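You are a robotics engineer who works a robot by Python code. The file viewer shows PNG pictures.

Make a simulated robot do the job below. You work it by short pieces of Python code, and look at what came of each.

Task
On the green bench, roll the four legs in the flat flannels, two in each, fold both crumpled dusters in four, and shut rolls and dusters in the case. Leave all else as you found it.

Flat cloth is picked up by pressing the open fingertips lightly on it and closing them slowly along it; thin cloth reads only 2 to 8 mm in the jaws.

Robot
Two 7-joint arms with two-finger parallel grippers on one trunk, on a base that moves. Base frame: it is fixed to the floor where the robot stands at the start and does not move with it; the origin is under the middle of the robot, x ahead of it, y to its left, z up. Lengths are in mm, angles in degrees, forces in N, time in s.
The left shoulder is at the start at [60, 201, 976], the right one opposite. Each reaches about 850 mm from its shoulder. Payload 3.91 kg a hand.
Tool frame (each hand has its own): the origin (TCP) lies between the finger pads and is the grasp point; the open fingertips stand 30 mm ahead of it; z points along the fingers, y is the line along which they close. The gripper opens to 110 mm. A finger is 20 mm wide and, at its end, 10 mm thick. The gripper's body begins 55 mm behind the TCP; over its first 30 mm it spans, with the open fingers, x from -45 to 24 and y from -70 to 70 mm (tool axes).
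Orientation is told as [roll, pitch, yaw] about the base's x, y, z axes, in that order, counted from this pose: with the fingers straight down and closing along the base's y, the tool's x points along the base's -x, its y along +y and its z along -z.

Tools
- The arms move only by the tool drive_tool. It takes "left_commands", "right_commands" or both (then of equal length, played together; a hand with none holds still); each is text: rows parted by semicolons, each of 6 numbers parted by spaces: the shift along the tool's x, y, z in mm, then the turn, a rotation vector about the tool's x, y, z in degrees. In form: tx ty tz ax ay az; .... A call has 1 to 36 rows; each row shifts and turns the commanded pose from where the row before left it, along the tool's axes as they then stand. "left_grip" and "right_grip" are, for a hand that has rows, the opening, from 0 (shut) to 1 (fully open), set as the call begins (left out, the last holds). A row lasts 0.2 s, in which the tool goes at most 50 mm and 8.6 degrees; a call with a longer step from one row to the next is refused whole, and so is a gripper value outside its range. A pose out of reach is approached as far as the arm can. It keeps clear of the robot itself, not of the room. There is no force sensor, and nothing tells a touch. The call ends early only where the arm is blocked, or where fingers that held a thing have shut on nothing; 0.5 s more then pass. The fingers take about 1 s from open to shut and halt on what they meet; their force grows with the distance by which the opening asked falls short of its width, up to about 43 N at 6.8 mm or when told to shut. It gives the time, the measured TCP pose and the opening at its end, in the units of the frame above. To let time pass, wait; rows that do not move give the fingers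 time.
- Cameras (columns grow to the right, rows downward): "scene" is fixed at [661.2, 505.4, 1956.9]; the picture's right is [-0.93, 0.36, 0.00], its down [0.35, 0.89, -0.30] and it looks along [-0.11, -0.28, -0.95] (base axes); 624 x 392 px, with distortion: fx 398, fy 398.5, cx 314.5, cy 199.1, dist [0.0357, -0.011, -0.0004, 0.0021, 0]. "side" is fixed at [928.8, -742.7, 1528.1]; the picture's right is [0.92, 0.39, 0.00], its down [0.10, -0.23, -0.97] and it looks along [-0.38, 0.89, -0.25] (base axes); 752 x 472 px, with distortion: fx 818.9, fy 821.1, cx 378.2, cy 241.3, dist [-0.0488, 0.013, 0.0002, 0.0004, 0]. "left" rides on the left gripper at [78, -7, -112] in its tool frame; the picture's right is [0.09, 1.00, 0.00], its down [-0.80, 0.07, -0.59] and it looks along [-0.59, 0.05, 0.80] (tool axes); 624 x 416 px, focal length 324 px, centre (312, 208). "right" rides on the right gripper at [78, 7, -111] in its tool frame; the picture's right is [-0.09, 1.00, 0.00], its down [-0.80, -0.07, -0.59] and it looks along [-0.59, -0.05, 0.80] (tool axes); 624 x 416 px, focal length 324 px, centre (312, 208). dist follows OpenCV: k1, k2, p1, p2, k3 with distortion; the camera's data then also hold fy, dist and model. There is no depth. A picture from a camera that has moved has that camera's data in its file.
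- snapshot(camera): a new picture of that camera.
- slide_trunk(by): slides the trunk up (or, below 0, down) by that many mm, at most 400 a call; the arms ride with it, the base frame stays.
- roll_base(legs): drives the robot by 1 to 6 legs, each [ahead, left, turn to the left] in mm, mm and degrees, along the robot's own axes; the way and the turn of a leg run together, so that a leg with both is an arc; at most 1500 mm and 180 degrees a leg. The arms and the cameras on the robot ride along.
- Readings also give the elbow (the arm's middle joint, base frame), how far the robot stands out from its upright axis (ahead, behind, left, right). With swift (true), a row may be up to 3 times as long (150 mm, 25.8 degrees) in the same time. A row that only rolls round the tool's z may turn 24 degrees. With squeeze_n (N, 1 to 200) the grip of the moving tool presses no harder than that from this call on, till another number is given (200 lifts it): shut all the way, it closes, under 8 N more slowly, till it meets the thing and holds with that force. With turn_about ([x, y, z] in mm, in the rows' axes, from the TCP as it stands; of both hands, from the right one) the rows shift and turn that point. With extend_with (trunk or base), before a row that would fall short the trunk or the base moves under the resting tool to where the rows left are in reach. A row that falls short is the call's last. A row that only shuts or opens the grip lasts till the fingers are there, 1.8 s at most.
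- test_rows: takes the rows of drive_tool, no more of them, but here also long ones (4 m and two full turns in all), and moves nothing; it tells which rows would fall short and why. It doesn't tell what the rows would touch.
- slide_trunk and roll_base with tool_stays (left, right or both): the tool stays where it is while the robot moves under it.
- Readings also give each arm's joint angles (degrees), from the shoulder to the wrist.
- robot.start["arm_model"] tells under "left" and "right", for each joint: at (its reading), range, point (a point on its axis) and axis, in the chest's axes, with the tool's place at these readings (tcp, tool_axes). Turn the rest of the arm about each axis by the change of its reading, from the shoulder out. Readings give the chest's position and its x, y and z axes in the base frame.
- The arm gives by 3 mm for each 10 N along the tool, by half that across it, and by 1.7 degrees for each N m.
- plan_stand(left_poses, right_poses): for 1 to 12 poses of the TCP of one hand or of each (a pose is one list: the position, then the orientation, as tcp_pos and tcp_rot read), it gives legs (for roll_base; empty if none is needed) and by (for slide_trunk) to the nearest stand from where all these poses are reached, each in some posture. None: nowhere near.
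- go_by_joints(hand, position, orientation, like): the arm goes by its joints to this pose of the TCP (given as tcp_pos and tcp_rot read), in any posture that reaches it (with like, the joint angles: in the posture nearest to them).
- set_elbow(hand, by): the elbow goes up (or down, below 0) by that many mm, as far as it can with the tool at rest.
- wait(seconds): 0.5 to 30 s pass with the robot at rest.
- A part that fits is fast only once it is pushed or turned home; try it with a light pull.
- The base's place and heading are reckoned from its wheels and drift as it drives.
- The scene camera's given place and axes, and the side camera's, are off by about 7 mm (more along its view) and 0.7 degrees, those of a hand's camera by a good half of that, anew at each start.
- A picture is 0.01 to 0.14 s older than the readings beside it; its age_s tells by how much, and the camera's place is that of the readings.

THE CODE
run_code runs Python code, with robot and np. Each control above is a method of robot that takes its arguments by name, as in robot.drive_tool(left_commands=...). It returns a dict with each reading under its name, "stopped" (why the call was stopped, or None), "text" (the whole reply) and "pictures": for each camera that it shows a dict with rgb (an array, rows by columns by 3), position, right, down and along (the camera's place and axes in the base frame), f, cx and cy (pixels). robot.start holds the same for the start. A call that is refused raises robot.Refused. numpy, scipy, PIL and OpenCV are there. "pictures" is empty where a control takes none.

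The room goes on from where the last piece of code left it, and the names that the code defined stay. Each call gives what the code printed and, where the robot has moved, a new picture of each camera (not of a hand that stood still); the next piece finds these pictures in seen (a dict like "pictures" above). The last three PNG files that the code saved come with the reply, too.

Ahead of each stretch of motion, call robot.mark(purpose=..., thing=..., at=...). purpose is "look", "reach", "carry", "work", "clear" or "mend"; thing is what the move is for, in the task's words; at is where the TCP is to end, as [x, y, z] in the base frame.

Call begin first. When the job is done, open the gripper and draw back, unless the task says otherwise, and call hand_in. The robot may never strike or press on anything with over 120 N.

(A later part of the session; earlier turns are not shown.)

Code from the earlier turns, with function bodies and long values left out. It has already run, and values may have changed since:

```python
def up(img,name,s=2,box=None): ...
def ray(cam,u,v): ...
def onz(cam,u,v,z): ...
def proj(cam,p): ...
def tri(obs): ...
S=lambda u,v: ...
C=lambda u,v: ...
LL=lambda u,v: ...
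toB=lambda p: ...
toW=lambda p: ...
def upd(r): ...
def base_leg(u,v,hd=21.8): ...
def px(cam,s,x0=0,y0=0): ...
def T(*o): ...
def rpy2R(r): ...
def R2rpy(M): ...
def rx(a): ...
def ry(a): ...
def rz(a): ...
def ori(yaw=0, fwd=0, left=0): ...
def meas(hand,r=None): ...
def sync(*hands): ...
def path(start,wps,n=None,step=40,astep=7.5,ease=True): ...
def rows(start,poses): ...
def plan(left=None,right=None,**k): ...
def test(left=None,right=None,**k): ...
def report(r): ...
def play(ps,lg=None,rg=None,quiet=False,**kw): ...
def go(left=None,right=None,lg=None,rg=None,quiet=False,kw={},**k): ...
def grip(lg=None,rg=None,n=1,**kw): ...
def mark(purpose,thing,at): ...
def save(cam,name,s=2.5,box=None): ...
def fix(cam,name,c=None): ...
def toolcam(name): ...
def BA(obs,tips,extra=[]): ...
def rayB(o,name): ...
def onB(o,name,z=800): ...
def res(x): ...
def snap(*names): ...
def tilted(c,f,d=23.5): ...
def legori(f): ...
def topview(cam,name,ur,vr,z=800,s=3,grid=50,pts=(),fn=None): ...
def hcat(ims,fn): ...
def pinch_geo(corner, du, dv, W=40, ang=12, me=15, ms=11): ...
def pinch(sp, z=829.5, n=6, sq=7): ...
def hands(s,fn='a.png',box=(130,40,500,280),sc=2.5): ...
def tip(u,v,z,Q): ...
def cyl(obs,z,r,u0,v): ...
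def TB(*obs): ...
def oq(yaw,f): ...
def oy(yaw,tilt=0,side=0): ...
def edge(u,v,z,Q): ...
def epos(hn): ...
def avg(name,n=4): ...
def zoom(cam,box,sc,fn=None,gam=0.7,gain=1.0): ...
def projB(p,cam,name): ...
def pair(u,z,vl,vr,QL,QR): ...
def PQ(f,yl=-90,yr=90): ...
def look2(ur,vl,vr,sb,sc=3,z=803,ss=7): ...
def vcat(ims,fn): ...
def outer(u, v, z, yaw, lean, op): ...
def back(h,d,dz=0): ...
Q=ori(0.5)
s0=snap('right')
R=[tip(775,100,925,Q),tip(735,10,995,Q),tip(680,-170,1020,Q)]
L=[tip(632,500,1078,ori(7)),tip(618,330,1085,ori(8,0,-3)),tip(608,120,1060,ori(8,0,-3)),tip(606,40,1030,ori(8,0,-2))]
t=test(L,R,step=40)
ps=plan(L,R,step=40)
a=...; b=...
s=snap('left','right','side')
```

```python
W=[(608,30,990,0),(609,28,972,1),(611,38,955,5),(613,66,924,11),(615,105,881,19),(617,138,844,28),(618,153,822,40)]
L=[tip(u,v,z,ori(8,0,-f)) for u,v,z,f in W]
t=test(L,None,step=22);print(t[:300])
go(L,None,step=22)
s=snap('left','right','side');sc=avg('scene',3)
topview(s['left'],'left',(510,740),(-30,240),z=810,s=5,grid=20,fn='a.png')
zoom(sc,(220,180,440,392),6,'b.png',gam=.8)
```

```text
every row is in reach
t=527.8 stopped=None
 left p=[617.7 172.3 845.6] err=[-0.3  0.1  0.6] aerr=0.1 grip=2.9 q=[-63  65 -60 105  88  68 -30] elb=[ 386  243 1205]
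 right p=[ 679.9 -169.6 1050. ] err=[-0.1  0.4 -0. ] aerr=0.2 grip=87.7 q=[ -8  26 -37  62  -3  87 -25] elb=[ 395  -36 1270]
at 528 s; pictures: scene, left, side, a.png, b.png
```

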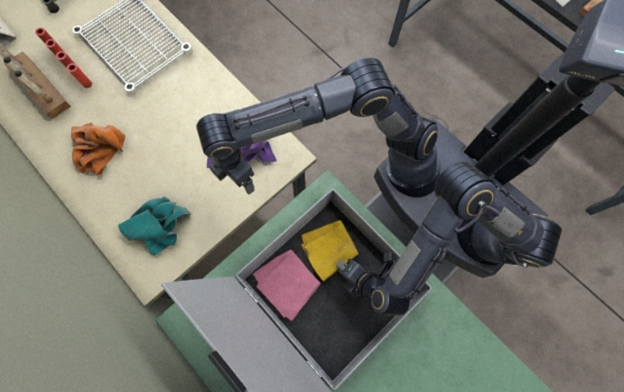

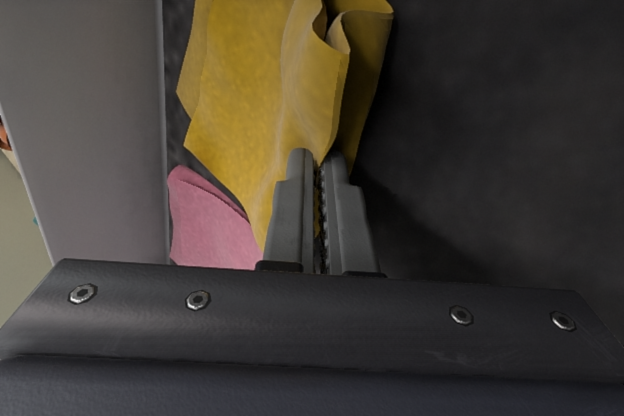

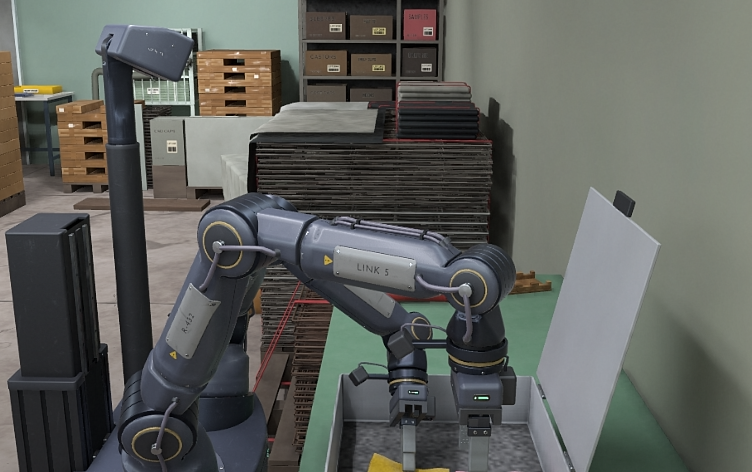

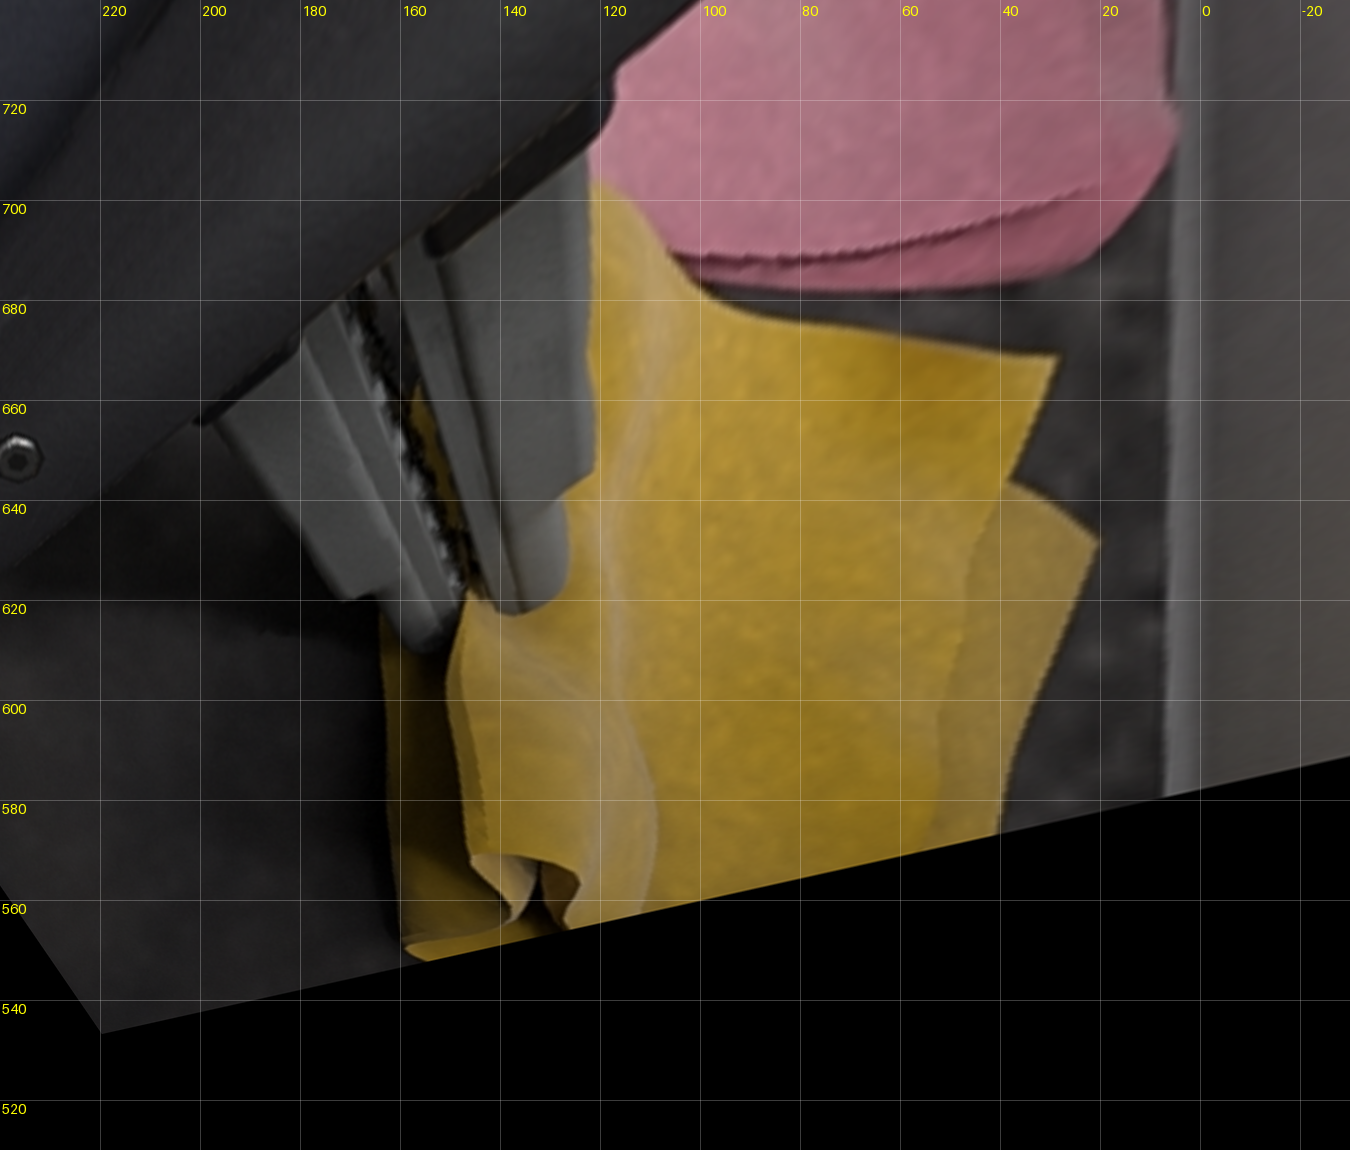

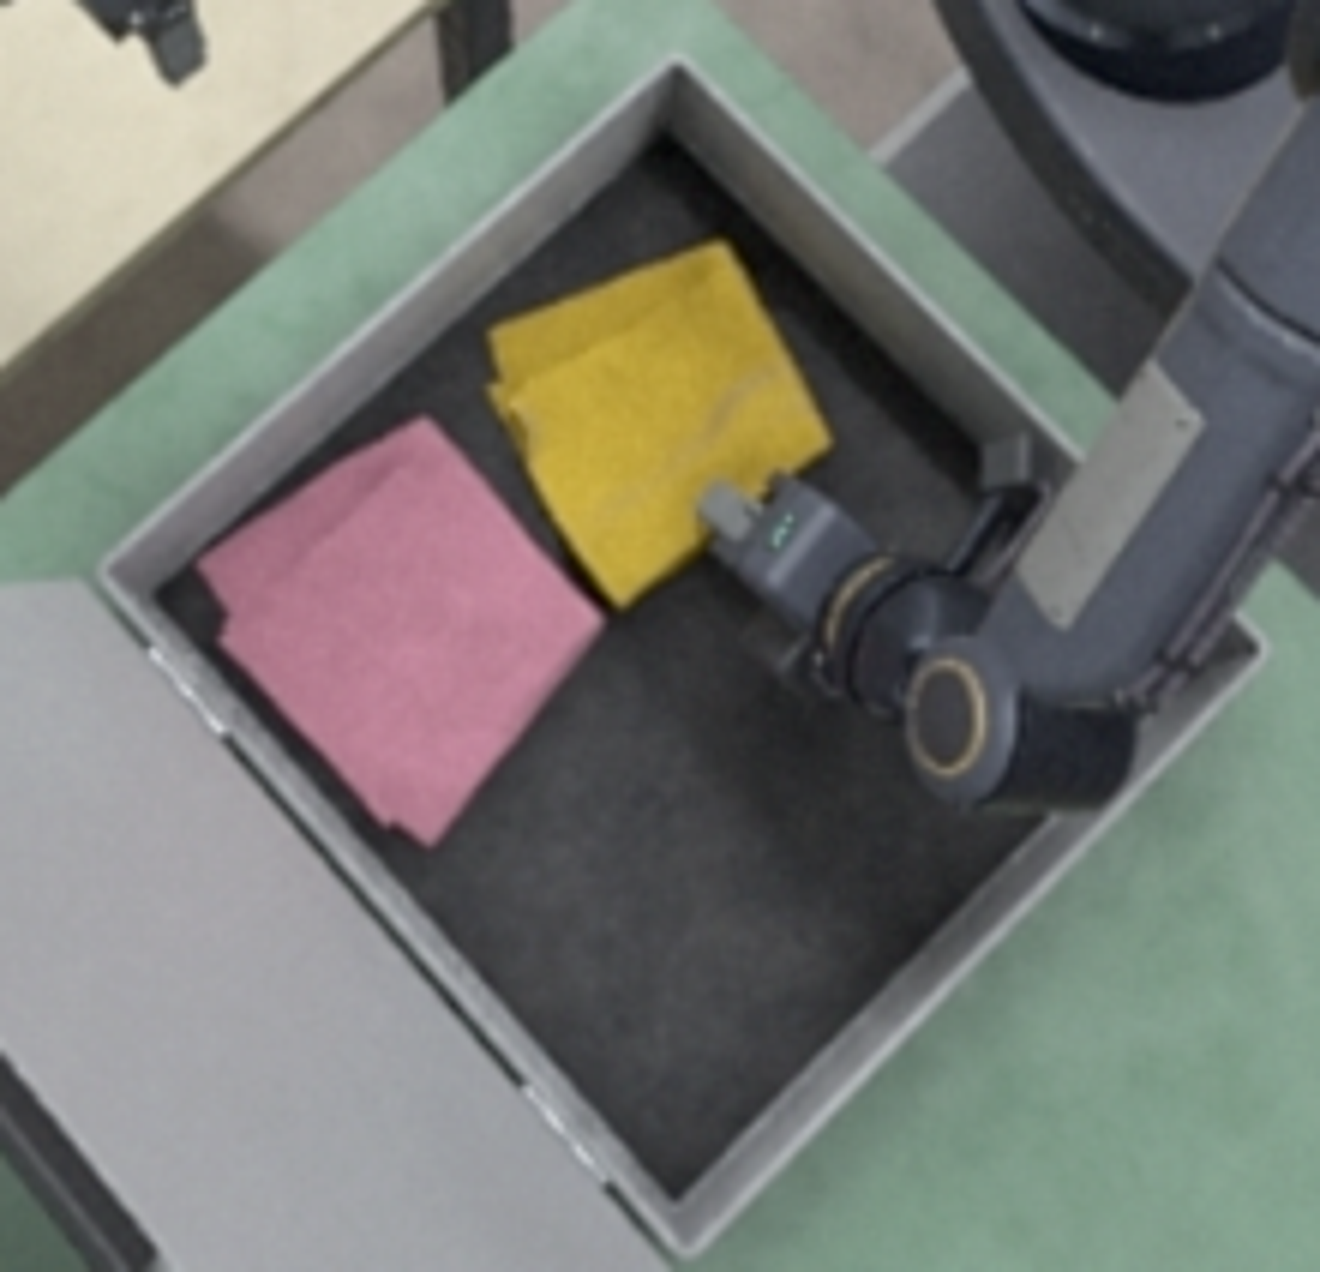

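```python
mark('clear','yellow duster',(618,205,890))
grip(20,None,n=1)
go([back('left',40,8)],None,n=3)
s=snap('left','right','side');sc=avg('scene',3)
topview(s['left'],'left',(510,740),(-30,240),z=812,s=5,grid=20,fn='a.png')
zoom(sc,(240,200,400,340),8,'b.png',gam=.8)
zoom(s['left'],(100,0,460,290),4,'c.png',gam=.8)
```

```text
t=528.7 stopped=None
 left p=[618.  172.7 845.7] err=[0.  0.4 0.7] aerr=0.2 grip=19.8 q=[-63  65 -61 105  88  68 -29] elb=[ 386  244 1205]
 right p=[ 680.2 -169.4 1050. ] err=[ 0.2  0.6 -0. ] aerr=0.2 grip=87.7 q=[ -8  26 -37  62  -3  87 -25] elb=[ 395  -36 1270]
t=529.9 stopped=None
 left p=[617.8 198.9 883.7] err=[-0.2  0.9  0.1] aerr=0.1 grip=19.8 q=[-64  60 -66 106  82  72 -27] elb=[ 374  262 1227]
 right p=[ 680.2 -169.5 1050. ] err=[ 0.2  0.5 -0. ] aerr=0.2 grip=87.7 q=[ -8  26 -37  62  -3  88 -25] elb=[ 395  -36 1269]
at 530 s; pictures: scene, left, side, a.png, b.png, c.png
```

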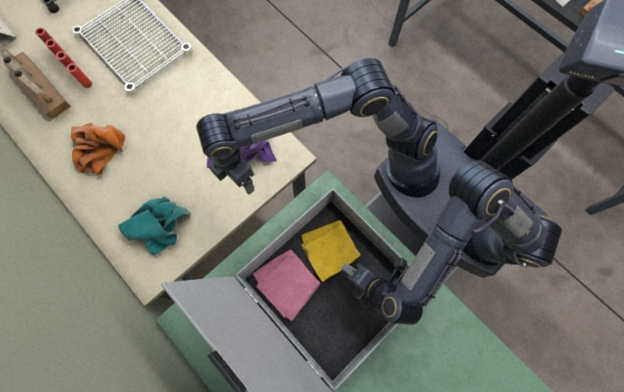

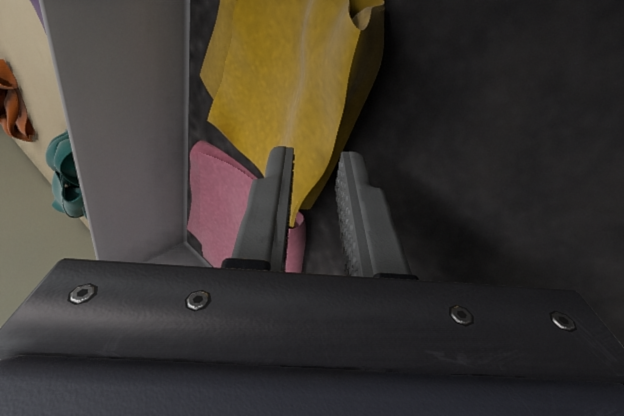

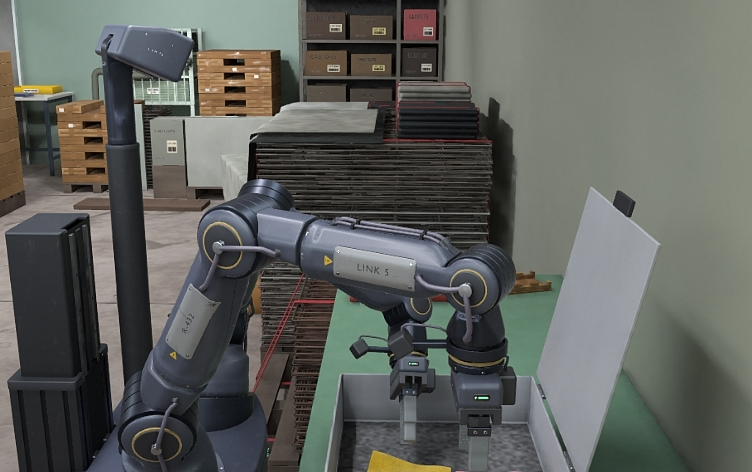

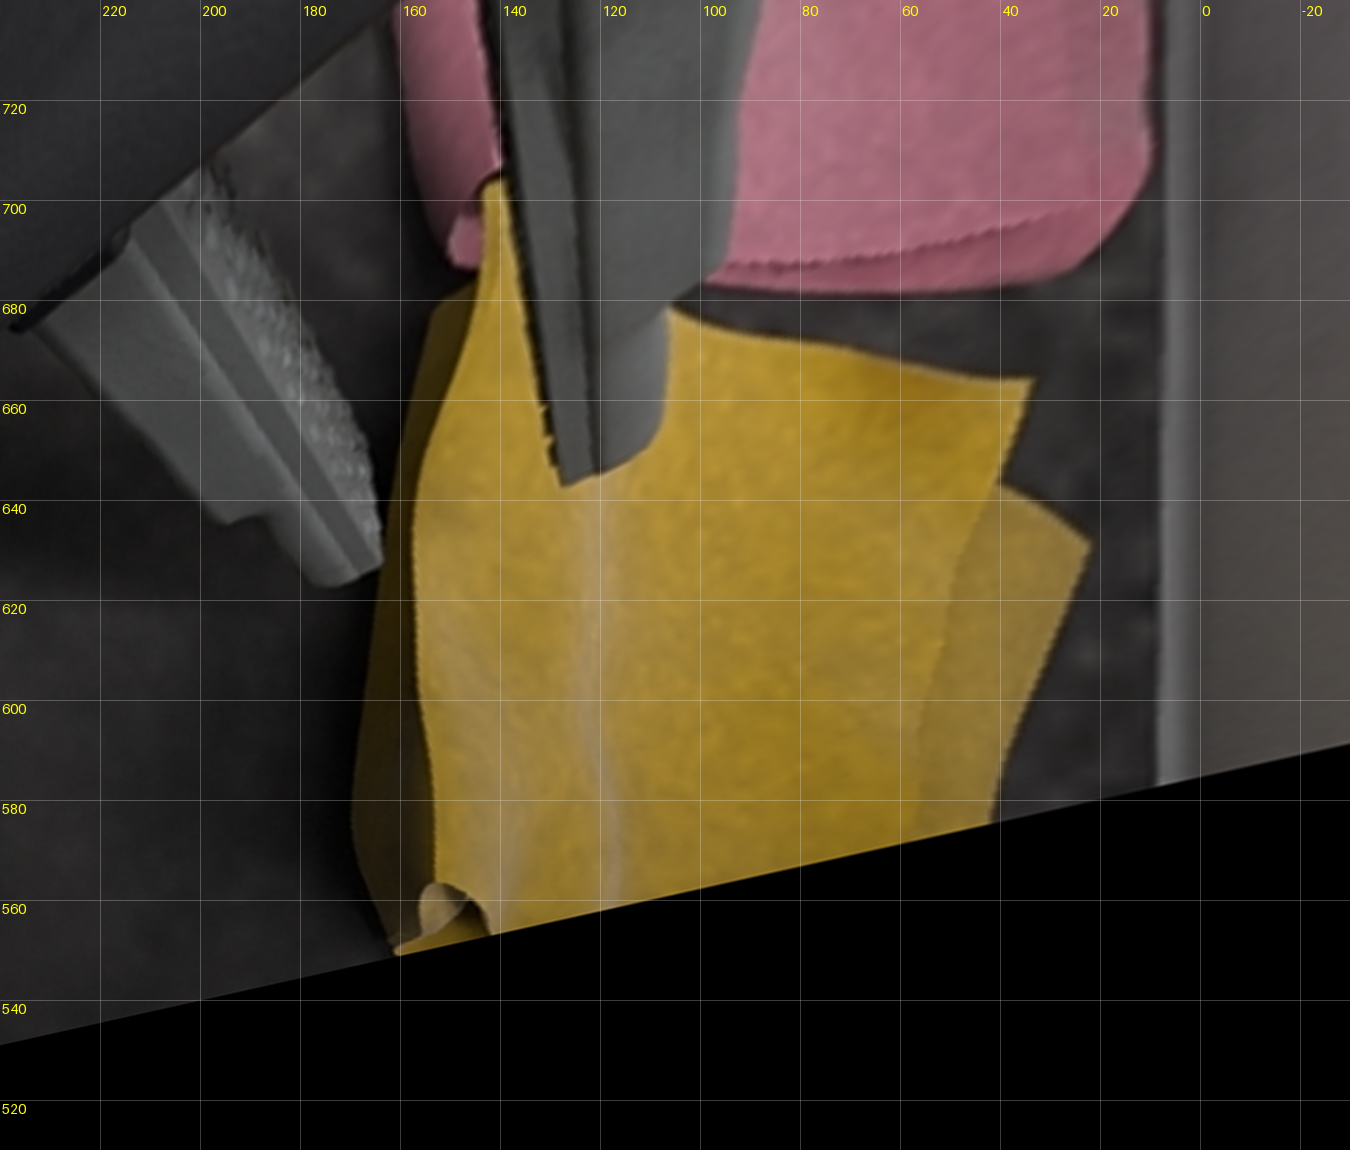

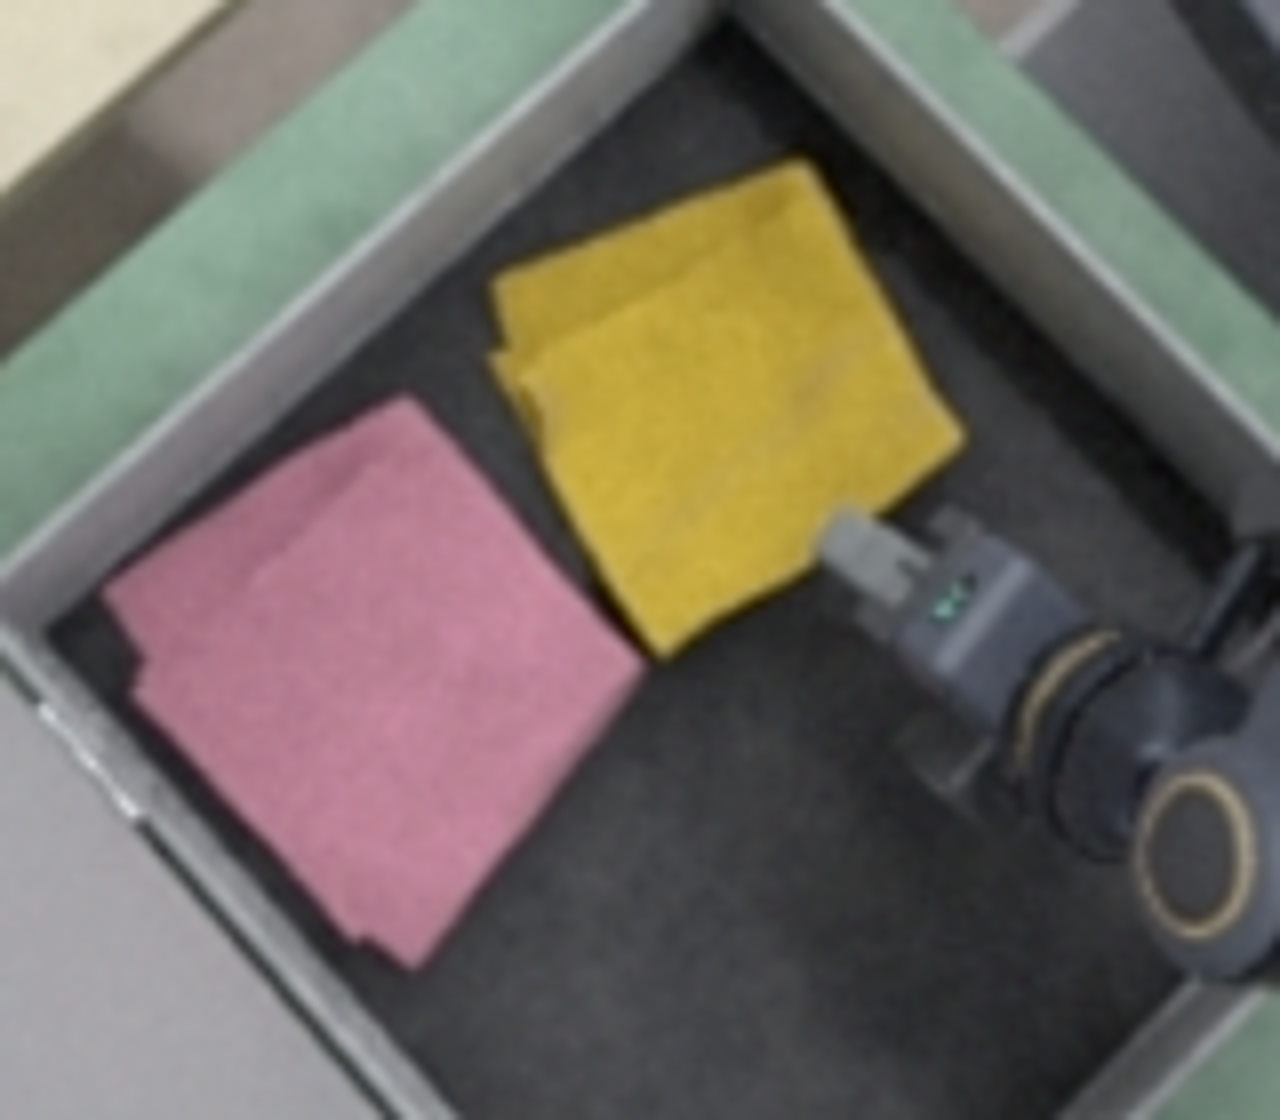

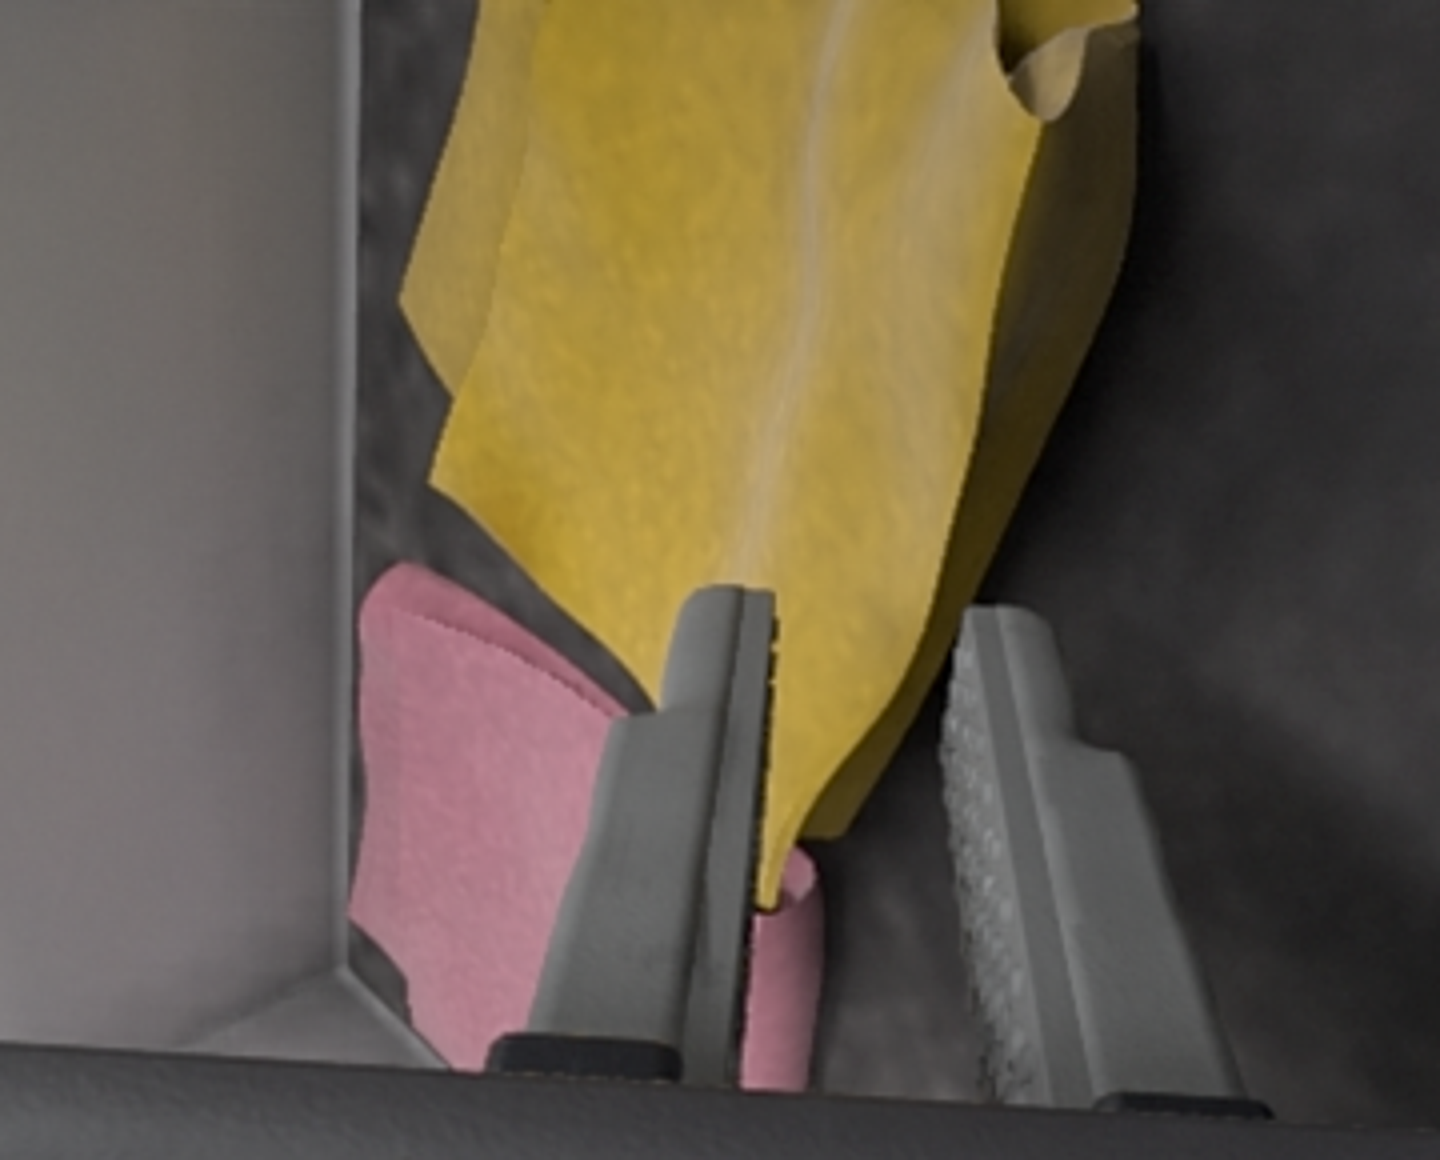

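```python
zoom(s['side'],(350,430,480,472),12,'c.png',gam=.9)
PL=px(s['left'],4,100,0);PC=px(sc,8,240,200)
print(TB(('left',PL(1045,120)),('scene',PC(962,438))),TB(('left',PL(770,908)),('scene',PC(665,658))))
print(TB(('left',PL(1045,120)),('side',(s['side'],373,451))),TB(('left',PL(770,908)),('side',(s['side'],451,467))))
print('corners',TB(('left',PL(430,483)),('scene',PC(524,376))),TB(('left',PL(400,302)),('scene',PC(494,283))))
for p in [(524,376),(490,356),(494,283),(805,158),(105,592),(133,692),(410,395),(645,665),(415,968)]: print(onB(PC(*p),'scene',810))
```

```text
(array([568. , 166.8, 826.7]), [7.7, 7.7]) (array([701.7, 149.3, 815.2]), [4.8, 4.8])
(array([562.1, 173.8, 846.1]), [2.6, 2.6]) (array([690.3, 153.2, 828.1]), [2.4, 2.4])
corners (array([666.9,  41.8, 813.7]), [6.3, 6.3]) (array([646.8,   5.2, 795.2]), [8.6, 8.6])
[671.7  45.1 810. ]
[675.7  31.2 810. ]
[656.3  12.2 810. ]
[539.9  56.5 810. ]
[833.3  -0.2 810. ]
[848.7  33.1 810. ]
[706.6  21.8 810. ]
[710.5 150.  810. ]
[838.4 170.  810. ]
at 530 s; pictures: c.png
```

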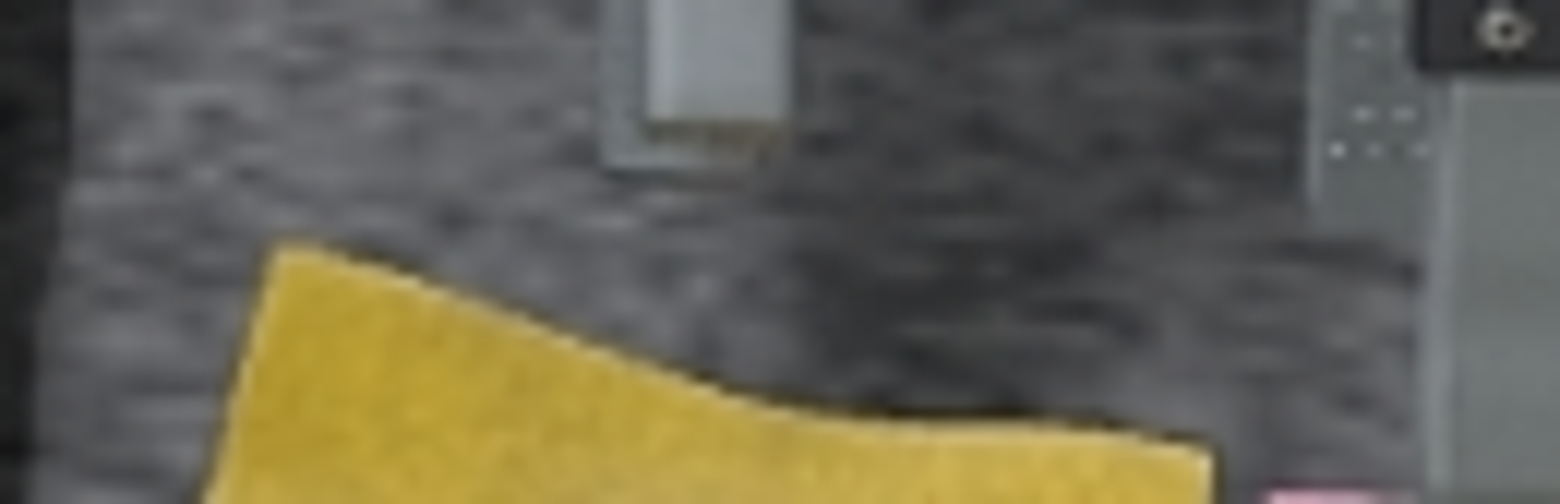

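```python
mark('work','yellow duster',(575,144,840))
L=[tip(600,168,866,ori(4,0,-22)),tip(584,150,856,ori(0,0,-4)),tip(582,156,834,ori(-3)),tip(582,165,816,ori(-3))]
t=test(L,None,step=20);print(t[:300])
go(L,None,lg=0,step=20,quiet=True)
go([tip(582,166,807.6,ori(-3))],None,n=2)
go([tip(575,144,807.8,ori(4))],None,n=5)
mark('clear','yellow duster',(590,230,1010))
go([tip(576,146,830,ori(4)),tip(585,170,905,ori(2))],None,step=30)
s=snap('left','right','side');sc=avg('scene',3)
topview(s['left'],'left',(510,870),(-30,260),z=812,s=3.5,grid=20,fn='a.png')
zoom(sc,(240,200,400,340),8,'b.png',gam=.8)
zoom(s['side'],(350,430,480,472),12,'c.png',gam=.9)
```

```text
every row is in reach
t=532.8 stopped=None
 left p=[582.1 166.4 840.1] err=[0.1 0.4 2.5] aerr=0.2 grip=0.0 q=[-83  78 -72  94  58  70  -3] elb=[ 287  165 1153]
 right p=[ 680.  -169.4 1050.3] err=[0.  0.6 0.3] aerr=0.2 grip=87.7 q=[ -8  26 -37  62  -3  88 -25] elb=[ 395  -35 1268]
t=534.2 stopped=None
 left p=[575.6 145.1 839.5] err=[0.6 1.1 1.7] aerr=0.2 grip=0.0 q=[-85  80 -72  92  59  71   6] elb=[ 279  160 1145]
 right p=[ 680.1 -169.4 1050.1] err=[0.1 0.6 0.1] aerr=0.2 grip=87.7 q=[ -8  26 -37  62  -3  88 -25] elb=[ 395  -35 1268]
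t=536.2 stopped=None
 left p=[584.9 170.3 935.1] err=[-0.1  0.3  0.1] aerr=0.3 grip=0.0 q=[-85  71 -80  88  51  82   5] elb=[ 276  188 1187]
 right p=[ 680.1 -169.4 1050.1] err=[0.1 0.6 0.1] aerr=0.2 grip=87.7 q=[ -8  26 -37  62  -3  88 -25] elb=[ 395  -35 1269]
at 536 s; pictures: scene, left, side, a.png, b.png, c.png
```

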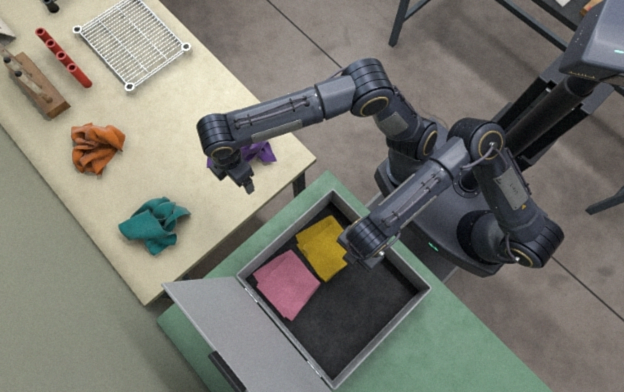

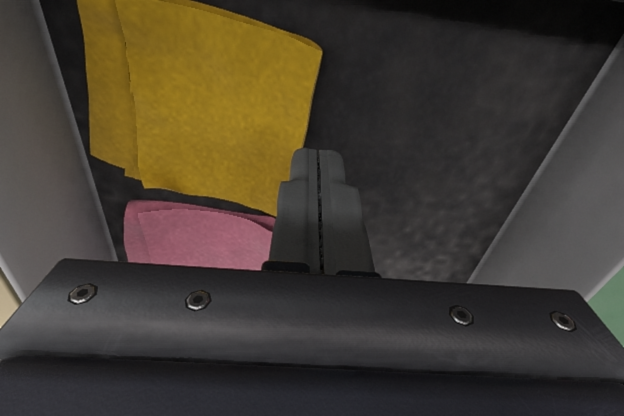

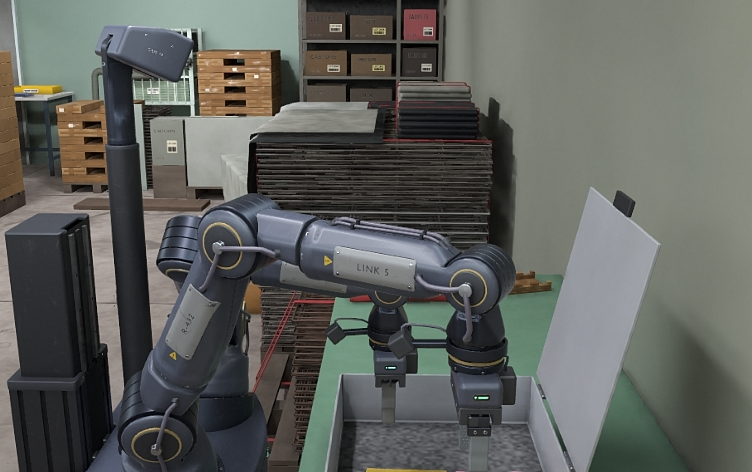

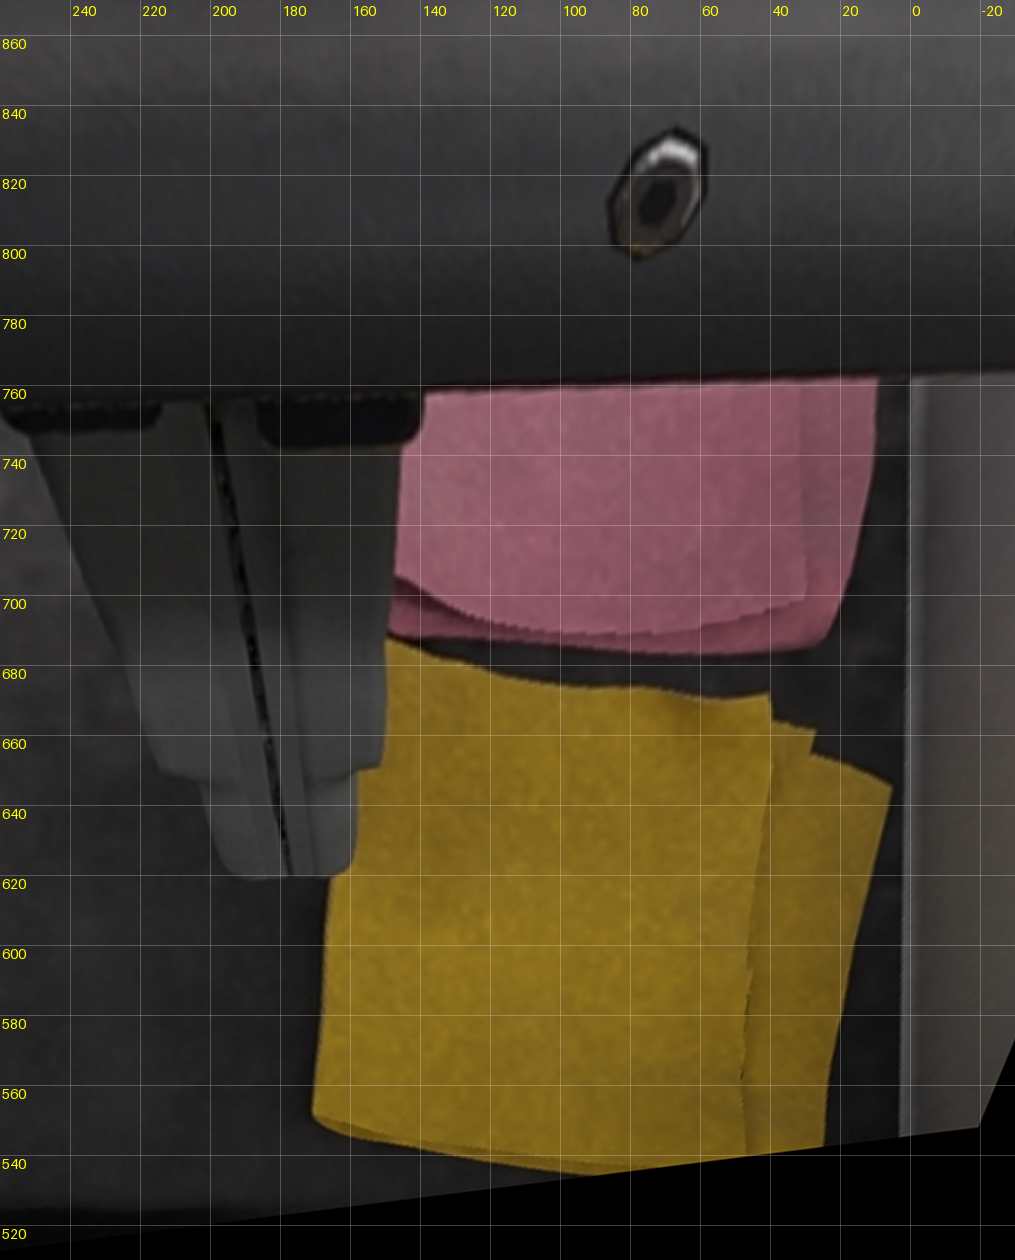

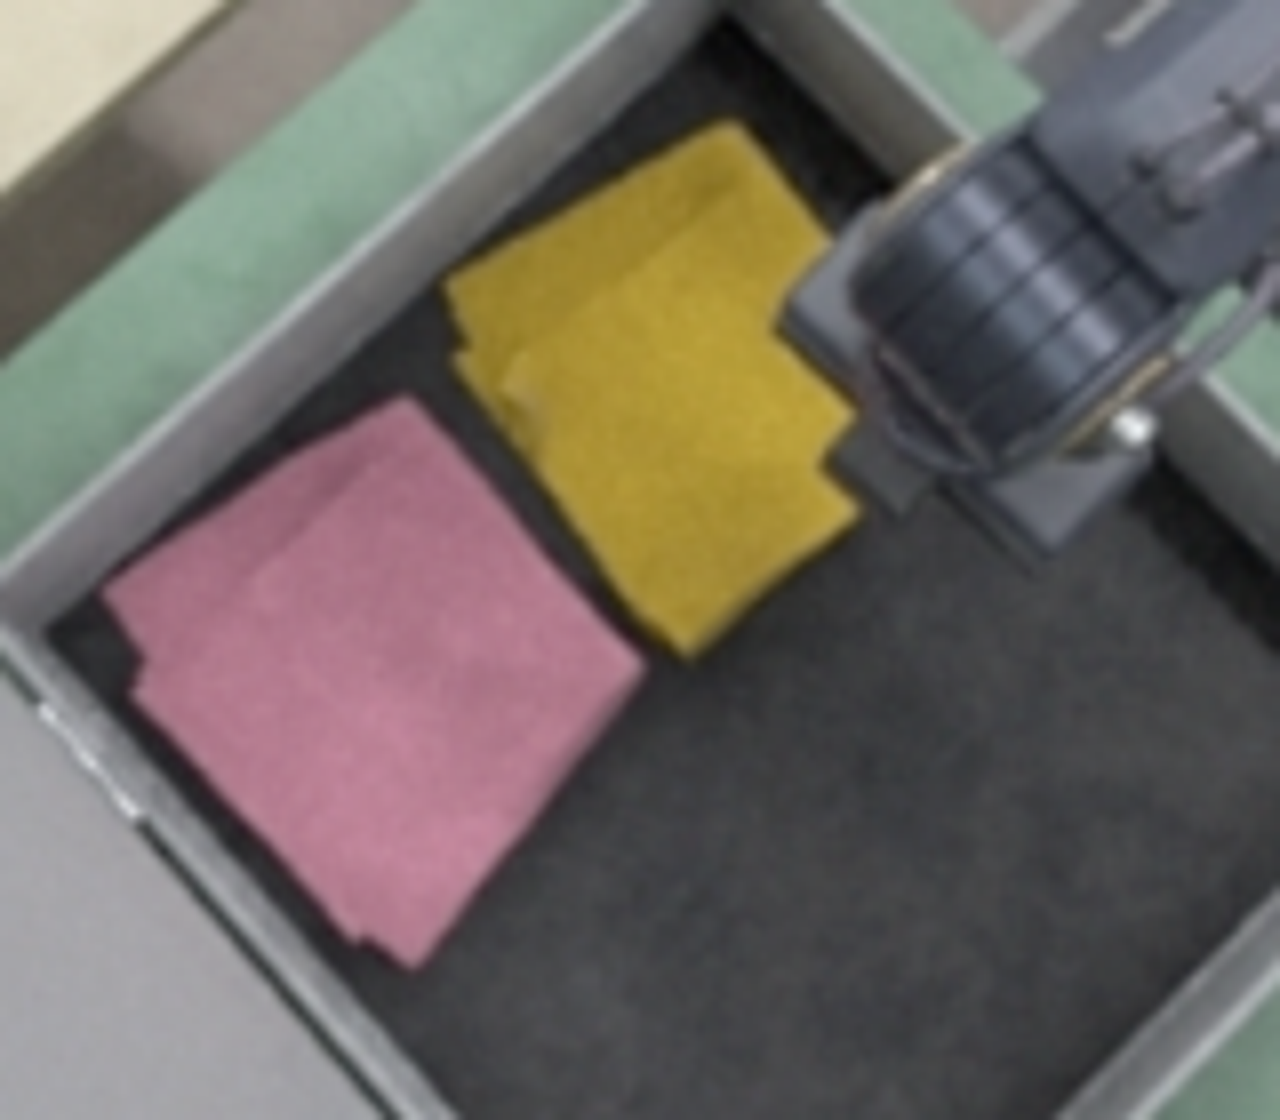

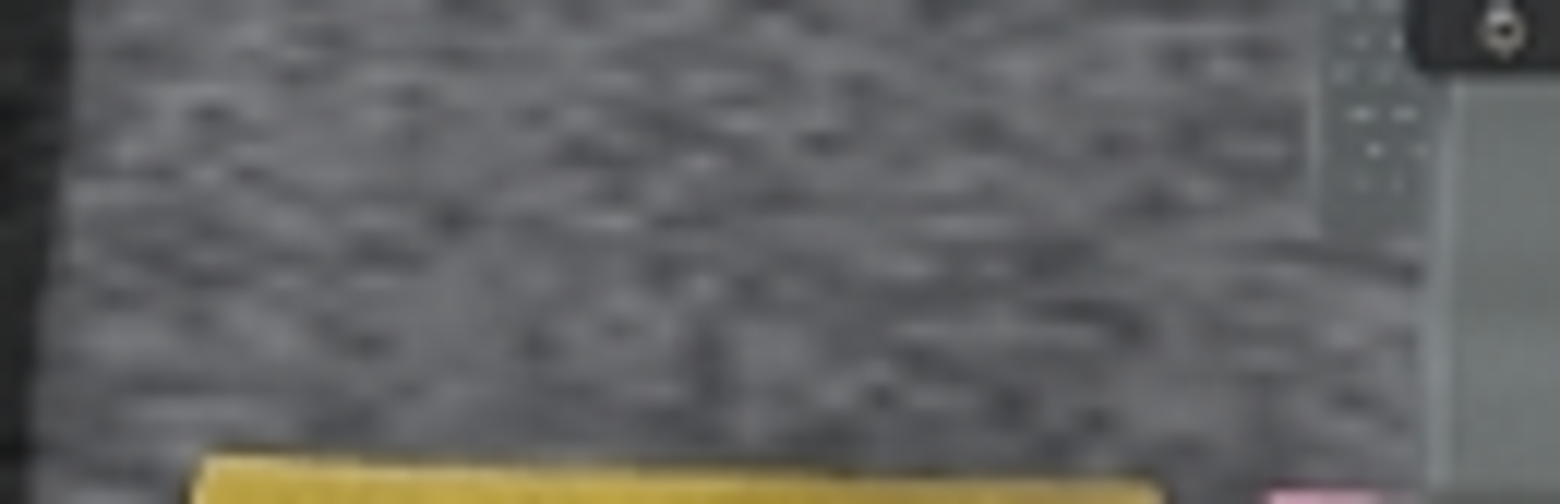

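```python
mark('work','yellow duster',(622,150,845))
QT=oy(-94)
L=[tip(603,188,885,oy(-45)),tip(622,190,840,QT),tip(622,186,809,QT)]
t=test(L,None,step=25);print(t[:300])
go(L,None,lg=70,step=25)
s0=snap('left')
go([tip(621,164,809,QT)],None,n=4,quiet=True)
s1=snap('left')
go([tip(620,150,816,QT)],None,n=4)
s=snap('left','right','side');sc=avg('scene',3)
hcat([topview(x['left'],'left',(510,720),(-20,200),z=810,s=2.9,grid=20) for x in (s0,s1,s)],'a.png')
zoom(sc,(240,200,400,340),8,'b.png',gam=.8)
zoom(s['left'],(60,0,560,290),3.5,'c.png',gam=.8)
```

```text
every row is in reach
t=540.0 stopped=None
 left p=[621.6 186.8 838.7] err=[-0.4  0.8 -0.3] aerr=0.0 grip=70.1 q=[-70  66 -55  90  38  59 -86] elb=[ 354  227 1205]
 right p=[ 680.2 -169.4 1050.1] err=[0.2 0.6 0.1] aerr=0.2 grip=87.7 q=[ -8  26 -37  62  -3  88 -25] elb=[ 395  -36 1269]
t=542.5 stopped=None
 left p=[619.6 150.  845.6] err=[-0.4  0.  -0.4] aerr=0.1 grip=70.1 q=[-71  68 -54  84  38  62 -80] elb=[ 349  216 1197]
 right p=[ 680.2 -169.4 1050. ] err=[ 0.2  0.6 -0. ] aerr=0.2 grip=87.7 q=[ -8  26 -37  62  -3  88 -25] elb=[ 395  -35 1269]
at 543 s; pictures: scene, left, side, a.png, b.png, c.png
```

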